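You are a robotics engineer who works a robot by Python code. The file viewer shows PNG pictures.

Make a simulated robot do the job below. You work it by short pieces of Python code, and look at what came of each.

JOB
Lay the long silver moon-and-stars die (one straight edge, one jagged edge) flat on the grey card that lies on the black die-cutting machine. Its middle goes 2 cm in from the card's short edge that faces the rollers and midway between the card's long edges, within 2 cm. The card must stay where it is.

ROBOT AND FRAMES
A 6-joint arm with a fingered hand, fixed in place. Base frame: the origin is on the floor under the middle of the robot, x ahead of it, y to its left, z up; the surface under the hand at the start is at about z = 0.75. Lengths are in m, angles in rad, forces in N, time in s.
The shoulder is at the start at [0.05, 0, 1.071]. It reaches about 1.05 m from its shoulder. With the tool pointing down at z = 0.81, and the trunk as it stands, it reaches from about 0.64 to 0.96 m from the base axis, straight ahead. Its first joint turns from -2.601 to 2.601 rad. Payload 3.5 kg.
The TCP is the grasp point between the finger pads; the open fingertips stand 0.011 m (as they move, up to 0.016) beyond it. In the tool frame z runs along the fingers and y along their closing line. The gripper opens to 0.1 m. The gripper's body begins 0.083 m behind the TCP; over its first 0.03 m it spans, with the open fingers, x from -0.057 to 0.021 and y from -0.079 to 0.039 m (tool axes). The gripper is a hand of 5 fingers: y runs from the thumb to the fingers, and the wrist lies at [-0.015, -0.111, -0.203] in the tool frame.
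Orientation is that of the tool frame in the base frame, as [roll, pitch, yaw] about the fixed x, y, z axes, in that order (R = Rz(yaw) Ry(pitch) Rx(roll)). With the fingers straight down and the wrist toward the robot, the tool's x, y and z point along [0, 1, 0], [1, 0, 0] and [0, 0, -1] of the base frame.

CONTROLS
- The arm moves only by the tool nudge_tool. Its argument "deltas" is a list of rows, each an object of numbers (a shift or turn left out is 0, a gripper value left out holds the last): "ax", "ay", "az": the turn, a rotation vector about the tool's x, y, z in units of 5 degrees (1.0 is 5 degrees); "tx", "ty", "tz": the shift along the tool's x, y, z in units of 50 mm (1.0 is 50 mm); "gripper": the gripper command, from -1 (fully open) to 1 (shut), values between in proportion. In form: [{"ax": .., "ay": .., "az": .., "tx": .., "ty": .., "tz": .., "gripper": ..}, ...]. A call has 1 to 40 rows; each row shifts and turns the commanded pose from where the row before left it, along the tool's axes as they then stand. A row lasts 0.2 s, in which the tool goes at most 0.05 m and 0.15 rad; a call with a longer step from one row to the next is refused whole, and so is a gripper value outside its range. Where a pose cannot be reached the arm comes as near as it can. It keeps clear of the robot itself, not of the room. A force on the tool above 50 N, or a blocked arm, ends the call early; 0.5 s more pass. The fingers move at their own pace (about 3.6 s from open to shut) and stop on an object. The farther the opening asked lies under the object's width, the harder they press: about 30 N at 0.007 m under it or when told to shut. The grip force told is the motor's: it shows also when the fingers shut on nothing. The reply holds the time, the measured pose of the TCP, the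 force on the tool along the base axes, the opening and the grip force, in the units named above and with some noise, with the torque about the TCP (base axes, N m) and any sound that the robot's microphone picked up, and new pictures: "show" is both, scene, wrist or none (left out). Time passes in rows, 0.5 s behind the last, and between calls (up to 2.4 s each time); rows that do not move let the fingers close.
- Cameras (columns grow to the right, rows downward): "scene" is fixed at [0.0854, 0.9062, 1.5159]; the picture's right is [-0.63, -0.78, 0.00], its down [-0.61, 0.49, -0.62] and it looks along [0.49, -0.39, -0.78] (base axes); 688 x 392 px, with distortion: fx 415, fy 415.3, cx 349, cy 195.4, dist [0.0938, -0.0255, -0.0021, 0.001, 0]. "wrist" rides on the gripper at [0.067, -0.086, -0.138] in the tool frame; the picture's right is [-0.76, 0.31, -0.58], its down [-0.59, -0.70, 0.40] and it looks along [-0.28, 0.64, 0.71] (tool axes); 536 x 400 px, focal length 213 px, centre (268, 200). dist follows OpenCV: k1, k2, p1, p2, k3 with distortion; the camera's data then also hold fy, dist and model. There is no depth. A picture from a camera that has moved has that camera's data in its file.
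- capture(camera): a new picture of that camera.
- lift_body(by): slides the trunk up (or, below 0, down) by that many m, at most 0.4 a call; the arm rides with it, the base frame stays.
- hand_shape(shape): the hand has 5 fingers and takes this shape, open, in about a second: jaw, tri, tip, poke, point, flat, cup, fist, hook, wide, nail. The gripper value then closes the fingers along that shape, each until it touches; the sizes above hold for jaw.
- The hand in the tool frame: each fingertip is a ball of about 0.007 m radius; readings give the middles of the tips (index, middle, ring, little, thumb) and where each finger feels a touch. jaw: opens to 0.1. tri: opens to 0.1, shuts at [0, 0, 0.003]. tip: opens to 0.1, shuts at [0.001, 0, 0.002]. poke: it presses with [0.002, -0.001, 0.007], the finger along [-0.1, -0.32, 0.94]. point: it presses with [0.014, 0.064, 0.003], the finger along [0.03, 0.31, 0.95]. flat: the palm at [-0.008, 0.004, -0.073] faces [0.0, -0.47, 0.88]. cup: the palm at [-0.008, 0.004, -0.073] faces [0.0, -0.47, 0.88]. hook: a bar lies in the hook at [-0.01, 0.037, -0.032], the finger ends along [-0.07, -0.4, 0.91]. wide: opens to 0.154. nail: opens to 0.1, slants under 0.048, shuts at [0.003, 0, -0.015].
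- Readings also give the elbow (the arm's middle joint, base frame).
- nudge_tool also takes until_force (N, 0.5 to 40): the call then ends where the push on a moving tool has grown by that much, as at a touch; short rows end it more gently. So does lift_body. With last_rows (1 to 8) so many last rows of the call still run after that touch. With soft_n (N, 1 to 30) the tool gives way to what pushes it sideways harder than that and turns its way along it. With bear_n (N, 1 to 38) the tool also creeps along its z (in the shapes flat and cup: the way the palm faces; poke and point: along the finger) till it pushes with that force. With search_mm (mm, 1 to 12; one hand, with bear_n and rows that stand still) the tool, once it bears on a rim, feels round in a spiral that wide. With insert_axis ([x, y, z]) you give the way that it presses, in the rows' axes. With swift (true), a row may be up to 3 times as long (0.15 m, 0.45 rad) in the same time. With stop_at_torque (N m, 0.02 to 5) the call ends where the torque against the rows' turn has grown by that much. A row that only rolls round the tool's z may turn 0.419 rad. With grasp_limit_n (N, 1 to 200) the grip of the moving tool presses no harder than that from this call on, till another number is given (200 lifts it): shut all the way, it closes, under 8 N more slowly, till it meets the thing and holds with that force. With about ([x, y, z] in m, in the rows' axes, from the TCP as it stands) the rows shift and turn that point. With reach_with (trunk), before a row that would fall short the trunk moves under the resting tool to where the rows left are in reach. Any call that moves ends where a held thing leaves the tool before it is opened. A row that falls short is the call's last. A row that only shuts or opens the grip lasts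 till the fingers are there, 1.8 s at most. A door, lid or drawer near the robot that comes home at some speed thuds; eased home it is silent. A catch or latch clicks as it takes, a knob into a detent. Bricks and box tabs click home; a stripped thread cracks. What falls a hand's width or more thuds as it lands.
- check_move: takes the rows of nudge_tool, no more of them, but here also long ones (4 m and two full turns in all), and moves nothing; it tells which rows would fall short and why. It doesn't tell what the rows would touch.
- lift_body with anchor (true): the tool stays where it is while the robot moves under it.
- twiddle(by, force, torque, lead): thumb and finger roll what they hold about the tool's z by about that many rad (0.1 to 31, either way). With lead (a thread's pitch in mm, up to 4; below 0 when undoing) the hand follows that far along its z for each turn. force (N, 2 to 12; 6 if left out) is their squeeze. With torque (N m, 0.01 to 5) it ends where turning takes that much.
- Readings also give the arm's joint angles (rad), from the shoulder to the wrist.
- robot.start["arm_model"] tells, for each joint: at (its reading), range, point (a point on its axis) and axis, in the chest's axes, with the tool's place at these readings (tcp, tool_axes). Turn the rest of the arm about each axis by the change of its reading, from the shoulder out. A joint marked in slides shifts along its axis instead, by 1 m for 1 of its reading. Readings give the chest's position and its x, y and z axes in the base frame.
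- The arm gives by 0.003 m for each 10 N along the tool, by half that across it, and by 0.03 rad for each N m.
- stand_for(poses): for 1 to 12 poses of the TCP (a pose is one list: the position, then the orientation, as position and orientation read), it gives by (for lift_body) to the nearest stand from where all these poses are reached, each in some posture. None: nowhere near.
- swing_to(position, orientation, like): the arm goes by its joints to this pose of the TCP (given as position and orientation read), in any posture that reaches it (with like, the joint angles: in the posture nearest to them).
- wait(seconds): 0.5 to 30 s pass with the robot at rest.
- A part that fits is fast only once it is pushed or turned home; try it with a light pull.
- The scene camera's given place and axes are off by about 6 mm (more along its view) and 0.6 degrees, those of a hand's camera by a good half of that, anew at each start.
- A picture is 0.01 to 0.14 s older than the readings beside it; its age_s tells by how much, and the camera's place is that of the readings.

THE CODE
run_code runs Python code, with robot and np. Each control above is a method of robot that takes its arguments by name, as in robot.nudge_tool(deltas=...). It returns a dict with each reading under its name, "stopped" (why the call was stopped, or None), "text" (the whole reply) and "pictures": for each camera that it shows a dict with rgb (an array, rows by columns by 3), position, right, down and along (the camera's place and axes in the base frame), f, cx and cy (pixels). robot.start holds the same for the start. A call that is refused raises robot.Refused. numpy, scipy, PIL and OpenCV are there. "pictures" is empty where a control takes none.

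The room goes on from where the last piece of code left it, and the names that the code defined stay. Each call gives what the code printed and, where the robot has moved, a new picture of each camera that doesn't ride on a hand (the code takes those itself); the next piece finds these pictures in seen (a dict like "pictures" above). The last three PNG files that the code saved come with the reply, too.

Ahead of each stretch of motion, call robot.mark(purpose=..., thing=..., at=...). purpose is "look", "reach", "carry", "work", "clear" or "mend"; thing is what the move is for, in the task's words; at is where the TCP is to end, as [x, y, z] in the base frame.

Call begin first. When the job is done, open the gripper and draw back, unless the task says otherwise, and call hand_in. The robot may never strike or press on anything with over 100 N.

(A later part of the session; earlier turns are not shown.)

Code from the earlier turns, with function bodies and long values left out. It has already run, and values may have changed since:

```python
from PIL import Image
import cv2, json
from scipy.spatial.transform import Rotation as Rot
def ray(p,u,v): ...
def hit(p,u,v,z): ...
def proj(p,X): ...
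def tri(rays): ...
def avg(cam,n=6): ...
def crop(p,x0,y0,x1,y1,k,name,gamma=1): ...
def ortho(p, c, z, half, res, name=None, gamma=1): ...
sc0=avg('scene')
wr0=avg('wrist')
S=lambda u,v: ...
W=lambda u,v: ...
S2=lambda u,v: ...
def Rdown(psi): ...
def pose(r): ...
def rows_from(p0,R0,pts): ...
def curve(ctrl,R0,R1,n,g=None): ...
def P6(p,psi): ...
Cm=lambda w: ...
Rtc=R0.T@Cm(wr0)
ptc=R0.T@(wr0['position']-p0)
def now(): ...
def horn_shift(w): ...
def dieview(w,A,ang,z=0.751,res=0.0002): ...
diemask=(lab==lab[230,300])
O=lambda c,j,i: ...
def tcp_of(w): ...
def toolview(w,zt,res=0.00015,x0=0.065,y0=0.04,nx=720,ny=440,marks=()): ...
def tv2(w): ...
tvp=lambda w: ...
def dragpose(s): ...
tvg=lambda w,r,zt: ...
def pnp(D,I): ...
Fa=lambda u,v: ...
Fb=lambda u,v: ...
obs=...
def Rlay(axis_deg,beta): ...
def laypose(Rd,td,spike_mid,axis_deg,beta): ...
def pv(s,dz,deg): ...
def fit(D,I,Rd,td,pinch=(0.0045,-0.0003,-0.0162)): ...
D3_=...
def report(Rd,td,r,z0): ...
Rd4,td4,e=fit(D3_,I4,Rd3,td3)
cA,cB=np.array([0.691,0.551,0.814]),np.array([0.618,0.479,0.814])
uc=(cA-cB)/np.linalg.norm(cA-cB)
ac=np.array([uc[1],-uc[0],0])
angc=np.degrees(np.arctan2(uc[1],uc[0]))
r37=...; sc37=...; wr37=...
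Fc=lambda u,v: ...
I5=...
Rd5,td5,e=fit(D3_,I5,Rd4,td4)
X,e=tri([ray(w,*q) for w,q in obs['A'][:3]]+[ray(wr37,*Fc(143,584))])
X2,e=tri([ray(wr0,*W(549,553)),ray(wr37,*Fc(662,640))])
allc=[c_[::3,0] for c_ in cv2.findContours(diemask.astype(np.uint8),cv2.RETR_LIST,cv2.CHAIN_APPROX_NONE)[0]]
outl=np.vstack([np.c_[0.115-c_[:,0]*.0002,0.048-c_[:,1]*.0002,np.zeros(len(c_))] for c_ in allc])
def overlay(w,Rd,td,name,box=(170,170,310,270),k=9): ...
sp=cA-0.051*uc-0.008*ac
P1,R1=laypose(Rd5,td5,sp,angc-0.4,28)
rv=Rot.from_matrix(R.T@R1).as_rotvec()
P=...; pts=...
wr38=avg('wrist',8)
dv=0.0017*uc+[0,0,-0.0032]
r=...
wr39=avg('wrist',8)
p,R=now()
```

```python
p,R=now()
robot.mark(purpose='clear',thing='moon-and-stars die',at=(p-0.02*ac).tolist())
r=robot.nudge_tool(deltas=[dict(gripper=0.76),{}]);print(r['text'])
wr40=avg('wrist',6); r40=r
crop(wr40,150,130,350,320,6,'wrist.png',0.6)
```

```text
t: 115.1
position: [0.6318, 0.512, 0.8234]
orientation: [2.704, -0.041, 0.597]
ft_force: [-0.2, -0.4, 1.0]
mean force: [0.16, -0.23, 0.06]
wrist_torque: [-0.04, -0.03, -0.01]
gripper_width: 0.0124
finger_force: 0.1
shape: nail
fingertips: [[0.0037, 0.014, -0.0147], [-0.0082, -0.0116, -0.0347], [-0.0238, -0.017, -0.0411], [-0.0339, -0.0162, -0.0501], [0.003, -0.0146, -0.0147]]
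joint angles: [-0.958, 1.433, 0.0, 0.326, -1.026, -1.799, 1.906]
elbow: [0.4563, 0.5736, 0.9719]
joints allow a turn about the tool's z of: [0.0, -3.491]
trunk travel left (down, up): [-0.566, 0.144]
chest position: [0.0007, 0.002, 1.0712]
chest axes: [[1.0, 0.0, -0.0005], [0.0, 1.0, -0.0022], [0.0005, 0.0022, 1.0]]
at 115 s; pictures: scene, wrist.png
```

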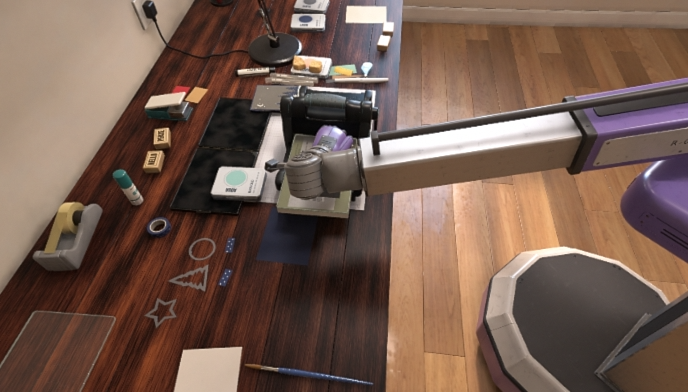

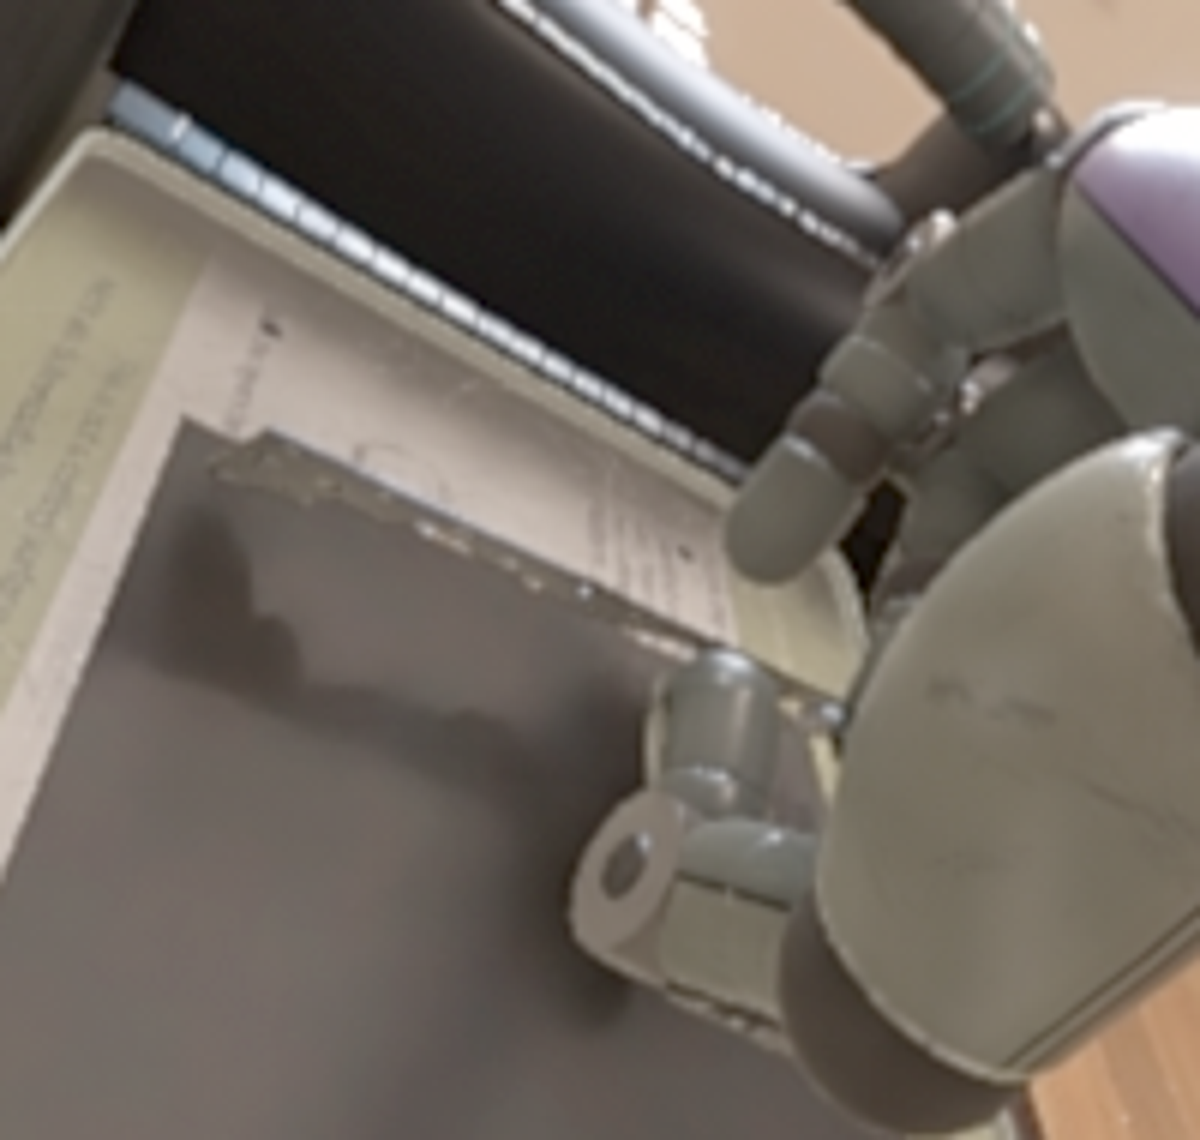

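```python
p,R=now()
e_=p-0.022*ac+[0,0,0.003]
rows=rows_from(p,R,curve([p,e_],R,R,9));c=robot.check_move(deltas=rows);print(c['text'])
robot.mark(purpose='clear',thing='moon-and-stars die',at=e_.tolist())
r=robot.nudge_tool(deltas=rows);print(r['text'])
wr41=avg('wrist',6); r41=r
crop(wr41,150,130,350,320,6,'wrist.png',0.6)
```

```text
every row is in reach
fingertips at the last pose, as now bent (base frame): [[0.623, 0.525, 0.846], [0.595, 0.544, 0.852], [0.577, 0.541, 0.855], [0.568, 0.538, 0.863], [0.608, 0.545, 0.834]]
t: 117.2
position: [0.6161, 0.5281, 0.8252]
orientation: [2.704, -0.042, 0.598]
ft_force: [0.2, -0.3, -0.7]
wrist_torque: [0.01, -0.01, 0.02]
gripper_width: 0.0123
finger_force: 0.0
shape: nail
fingertips: [[0.0037, 0.014, -0.0147], [-0.0091, -0.011, -0.0322], [-0.0241, -0.0157, -0.0412], [-0.0326, -0.0167, -0.0496], [0.003, -0.0146, -0.0147]]
joint angles: [-0.984, 1.438, 0.0, 0.33, -1.019, -1.824, 1.918]
elbow: [0.4387, 0.5862, 0.9759]
joints allow a turn about the tool's z of: [0.0, -3.316]
trunk travel left (down, up): [-0.566, 0.144]
chest position: [0.0006, 0.0021, 1.0712]
chest axes: [[1.0, 0.0, -0.0005], [0.0, 1.0, -0.0022], [0.0005, 0.0022, 1.0]]
at 117 s; pictures: scene, wrist.png
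```

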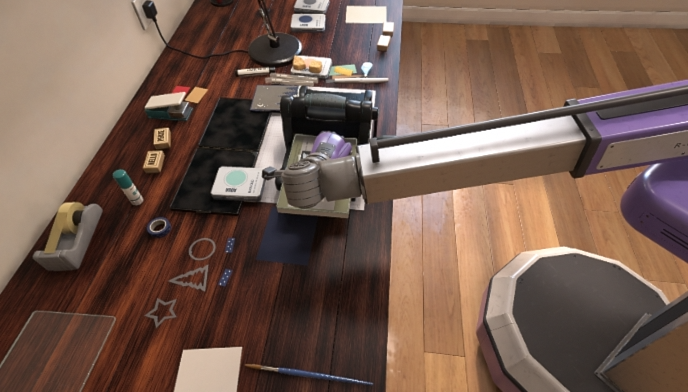

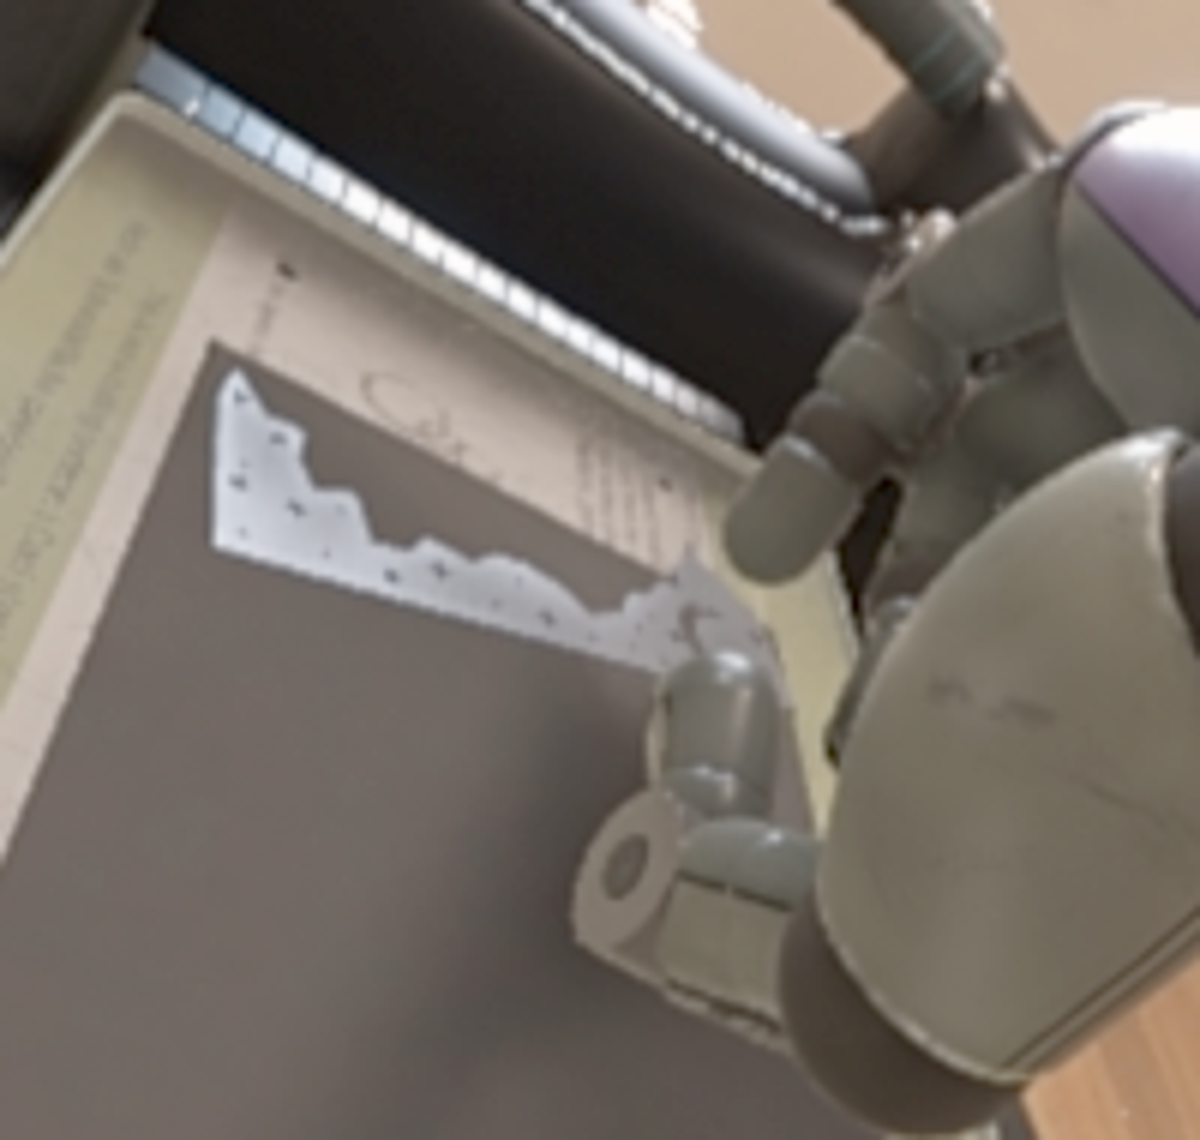

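```python
def cardview(w,z=0.812,off=np.zeros(3),res=0.0002):
    ii,jj=np.mgrid[0:950,0:750]
    X=np.array([cA[0],cA[1],z])+off+(0.025-jj*res)[...,None]*uc+(0.045-ii*res)[...,None]*ac
    uv=proj(w,X.reshape(-1,3)).reshape(950,750,2).astype(np.float32)
    return (255*(cv2.remap(w['rgb'],uv[...,0],uv[...,1],cv2.INTER_CUBIC)/255.)**.65).astype(np.uint8)
Image.fromarray(np.hstack([cardview(wr37),cardview(wr41)])).save('cv.png')
cc=lambda q,z=0.812:(lambda x:np.array([(x-cA)@uc,(x-cA)@ac])*1000)(hit(wr41,*Fc(*q),z))
Q=np.array([cc(q,0.8125) for q in [(212,546),(237,369),(691,546),(546,617),(440,569),(296,507)]])
Dq=np.array([(99.6,-0.4),(96.6,34.4),(12,34.6),(49.8,4.2),(67.6,6.4),(88.8,10.6)])
M,_=cv2.estimateAffinePartial2D(Dq,Q,method=cv2.LMEDS);print(M,np.degrees(np.arctan2(M[1,0],M[0,0])))
k=cc((213,337),0.8115);print('corner',k,'mid',M@[49.6,17,1]-k,'centroid',M@[47.9,10.6,1]-k)
```

```text
[[   0.96552814    0.19908843 -102.58698   ]
 [  -0.19908843    0.96552814  -17.26997148]] -11.650894758789878
corner [1.96364151 2.86278535] mid [-53.27592231 -13.59356433] centroid [-56.19148608 -19.43449413]
at 117 s; pictures: cv.png
```

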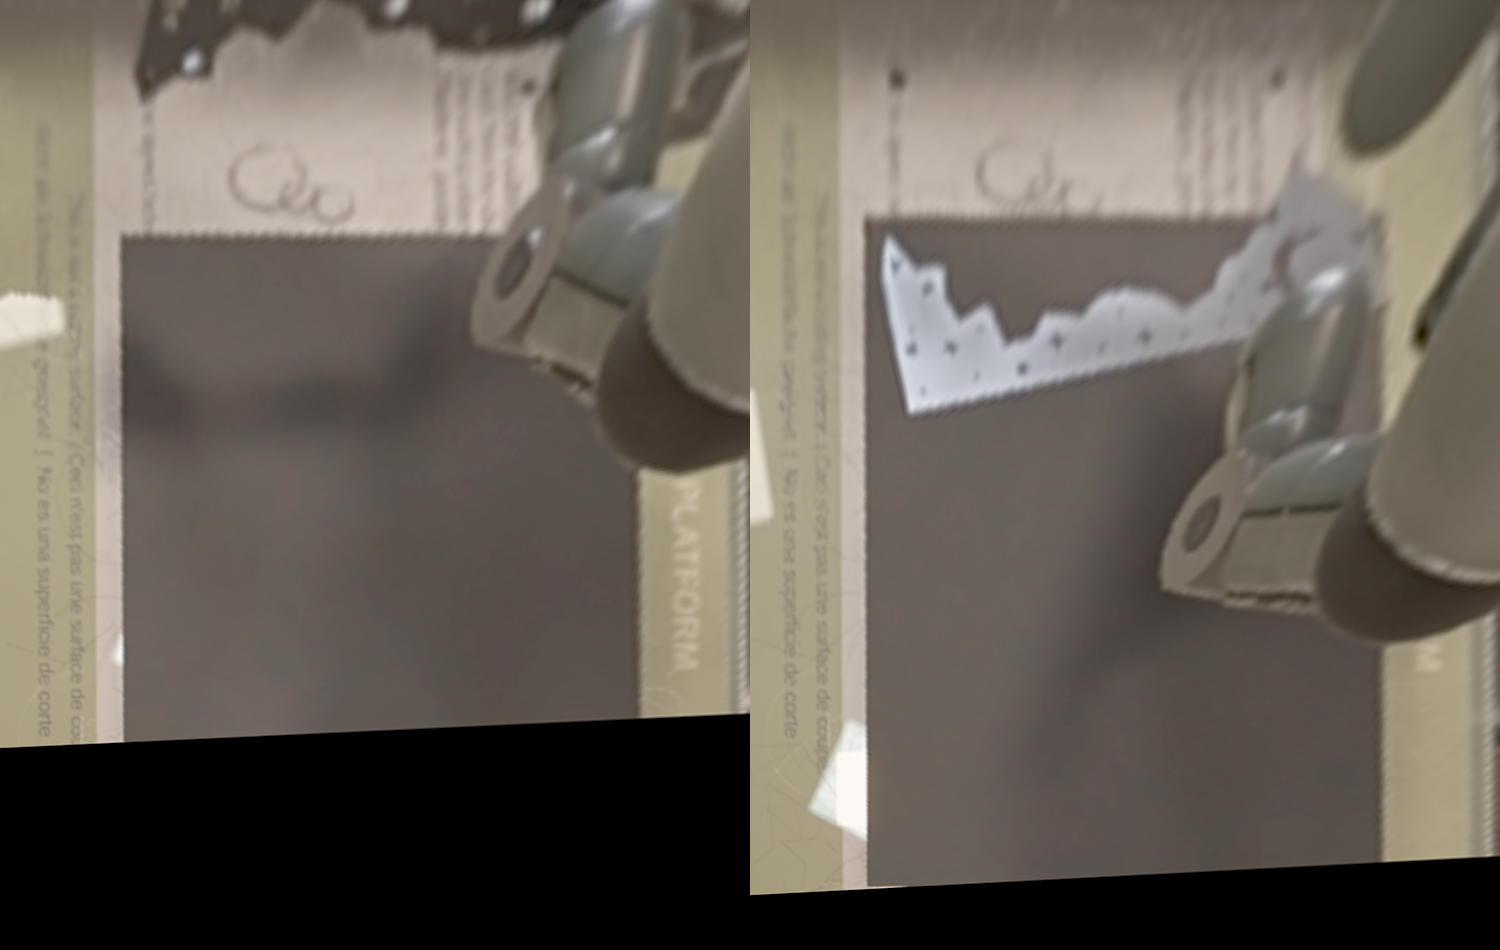

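```python
p,R=now()
e_=p-0.14*uc-0.025*ac+[0,0,0.145]
pts=curve([p,p-0.01*uc+[0,0,0.11],e_],R,Rdown(-40),14)
pts=[(q[0],q[1],-1 if i>=5 else None) for i,q in enumerate(pts)]
rows=rows_from(p,R,pts);c=robot.check_move(deltas=rows);print(c['text'],pts[4][0]-p)
if 'every row' in c['text']:
    robot.mark(purpose='clear',thing='moon-and-stars die',at=e_.tolist())
    r=robot.nudge_tool(deltas=rows);print(r['text'])
scF=avg('scene',6);wrF=avg('wrist',5)
a=np.hstack([s_['rgb'][115:230,265:375] for s_ in (sc0,scF)])
Image.fromarray((255*(a/255.)**.7).astype(np.uint8)).resize((220*7,115*7),Image.BICUBIC).save('cmp.png')
d_=np.abs(scF['rgb'].astype(int)-sc0['rgb']).max(2);Image.fromarray(np.clip(d_*4,0,255).astype(np.uint8)).resize((1376,784)).save('diff.png')
Image.fromarray(wrF['rgb']).resize((1072,800),Image.LANCZOS).save('wristfull.png')
```

```text
every row is in reach
fingertips at the last pose, as now bent (base frame): [[0.512, 0.441, 0.986], [0.485, 0.447, 1.003], [0.471, 0.439, 1.012], [0.466, 0.432, 1.02], [0.49, 0.458, 0.986]] [-0.01228242 -0.00930076  0.05626365]
t: 120.3
position: [0.4979, 0.4472, 0.969]
orientation: [-3.141, -0.002, 0.873]
ft_force: [0.3, 0.1, 0.1]
wrist_torque: [-0.03, 0.01, 0.02]
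gripper_width: 0.0989
finger_force: 0.0
shape: nail
fingertips: [[-0.0005, 0.0548, 0.0001], [-0.0091, -0.011, -0.0322], [-0.0241, -0.0157, -0.0412], [-0.0326, -0.0167, -0.0496], [0.0001, -0.0585, 0.0031]]
joint angles: [-0.96, 1.737, 0.0, 0.145, -0.654, -1.752, 1.541]
elbow: [0.3476, 0.4223, 1.1557]
joints allow a turn about the tool's z of: [0.349, -2.443]
trunk travel left (down, up): [-0.566, 0.144]
chest position: [0.0004, 0.0016, 1.0712]
chest axes: [[1.0, 0.0, -0.0003], [0.0, 1.0, -0.0018], [0.0003, 0.0018, 1.0]]
at 120 s; pictures: scene, cmp.png, diff.png, wristfull.png
```

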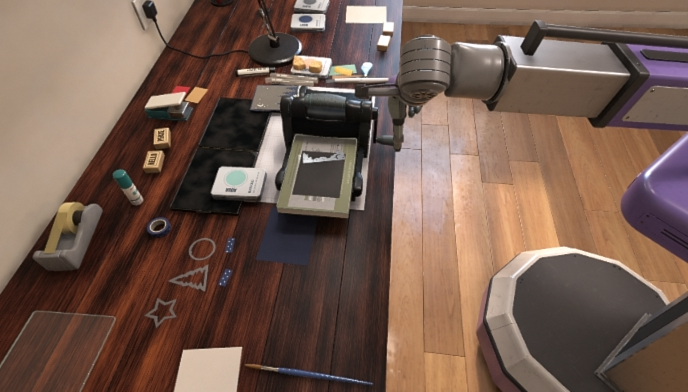

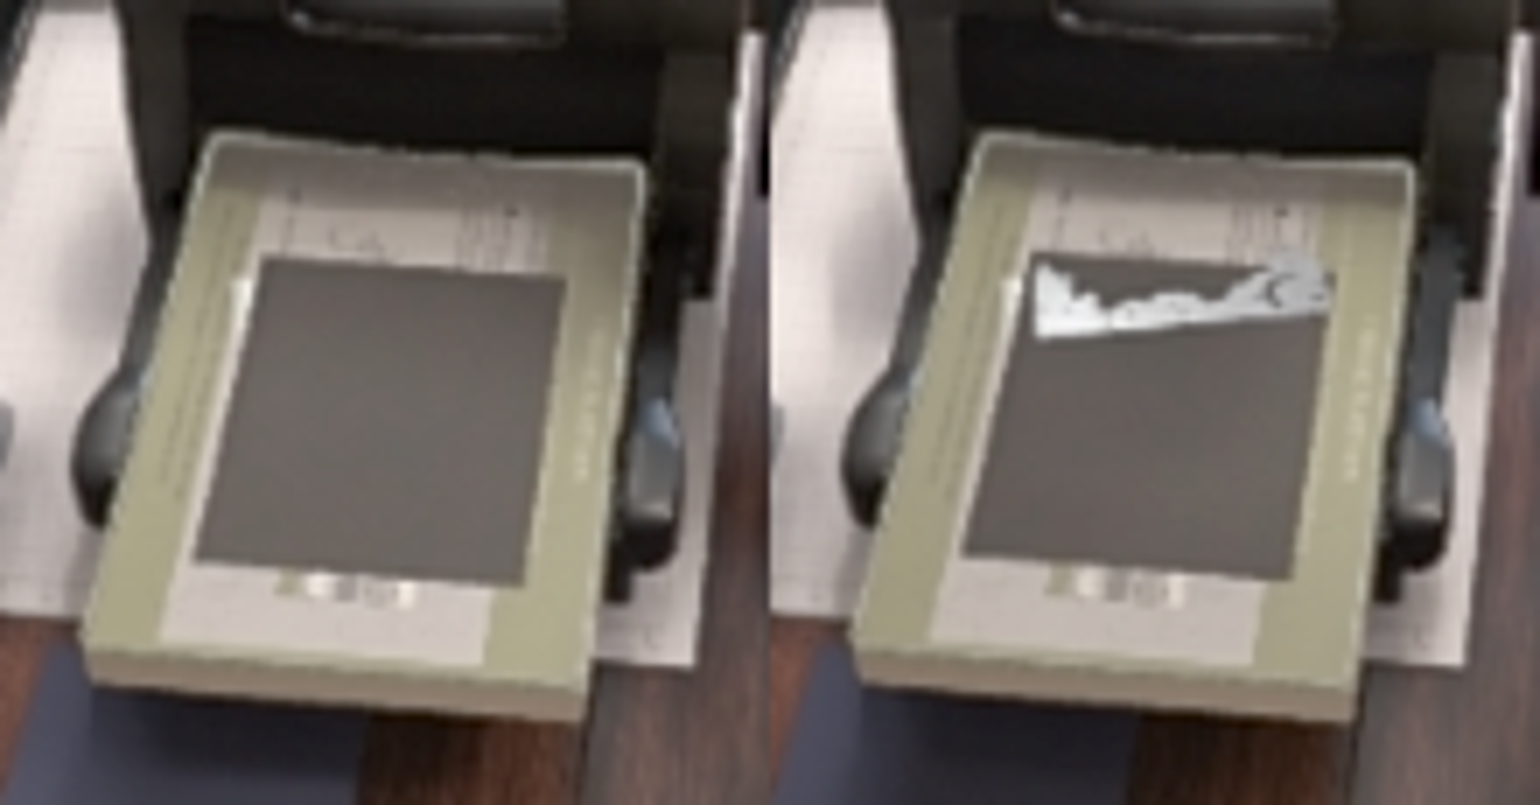

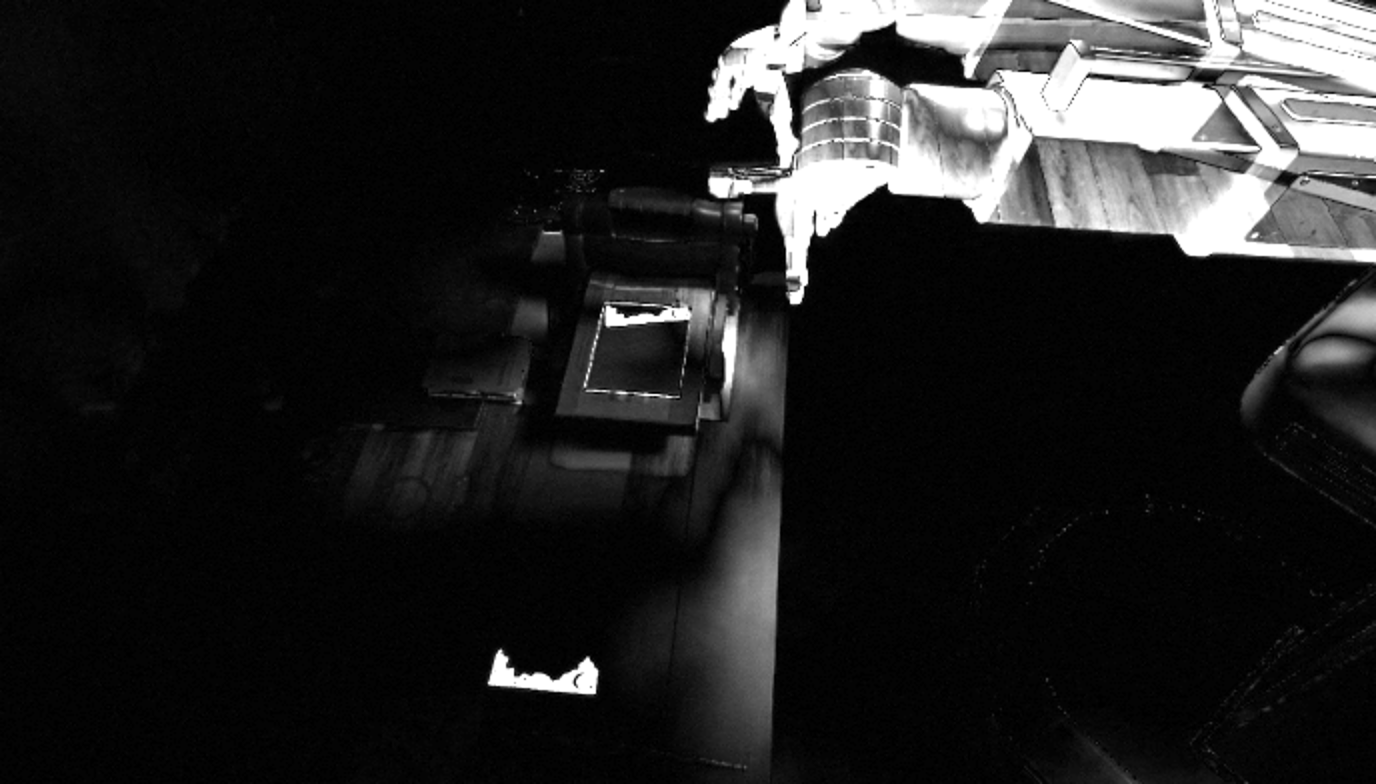

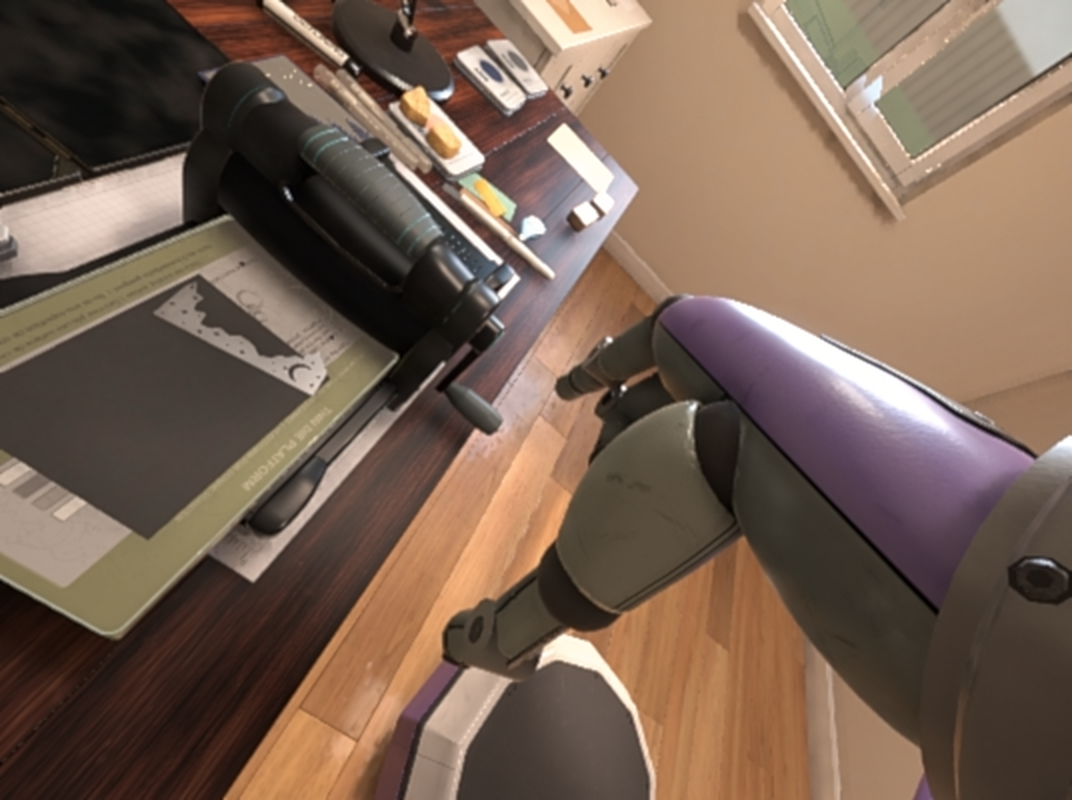

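Request:
hand_in()

```text
Handed in.
```

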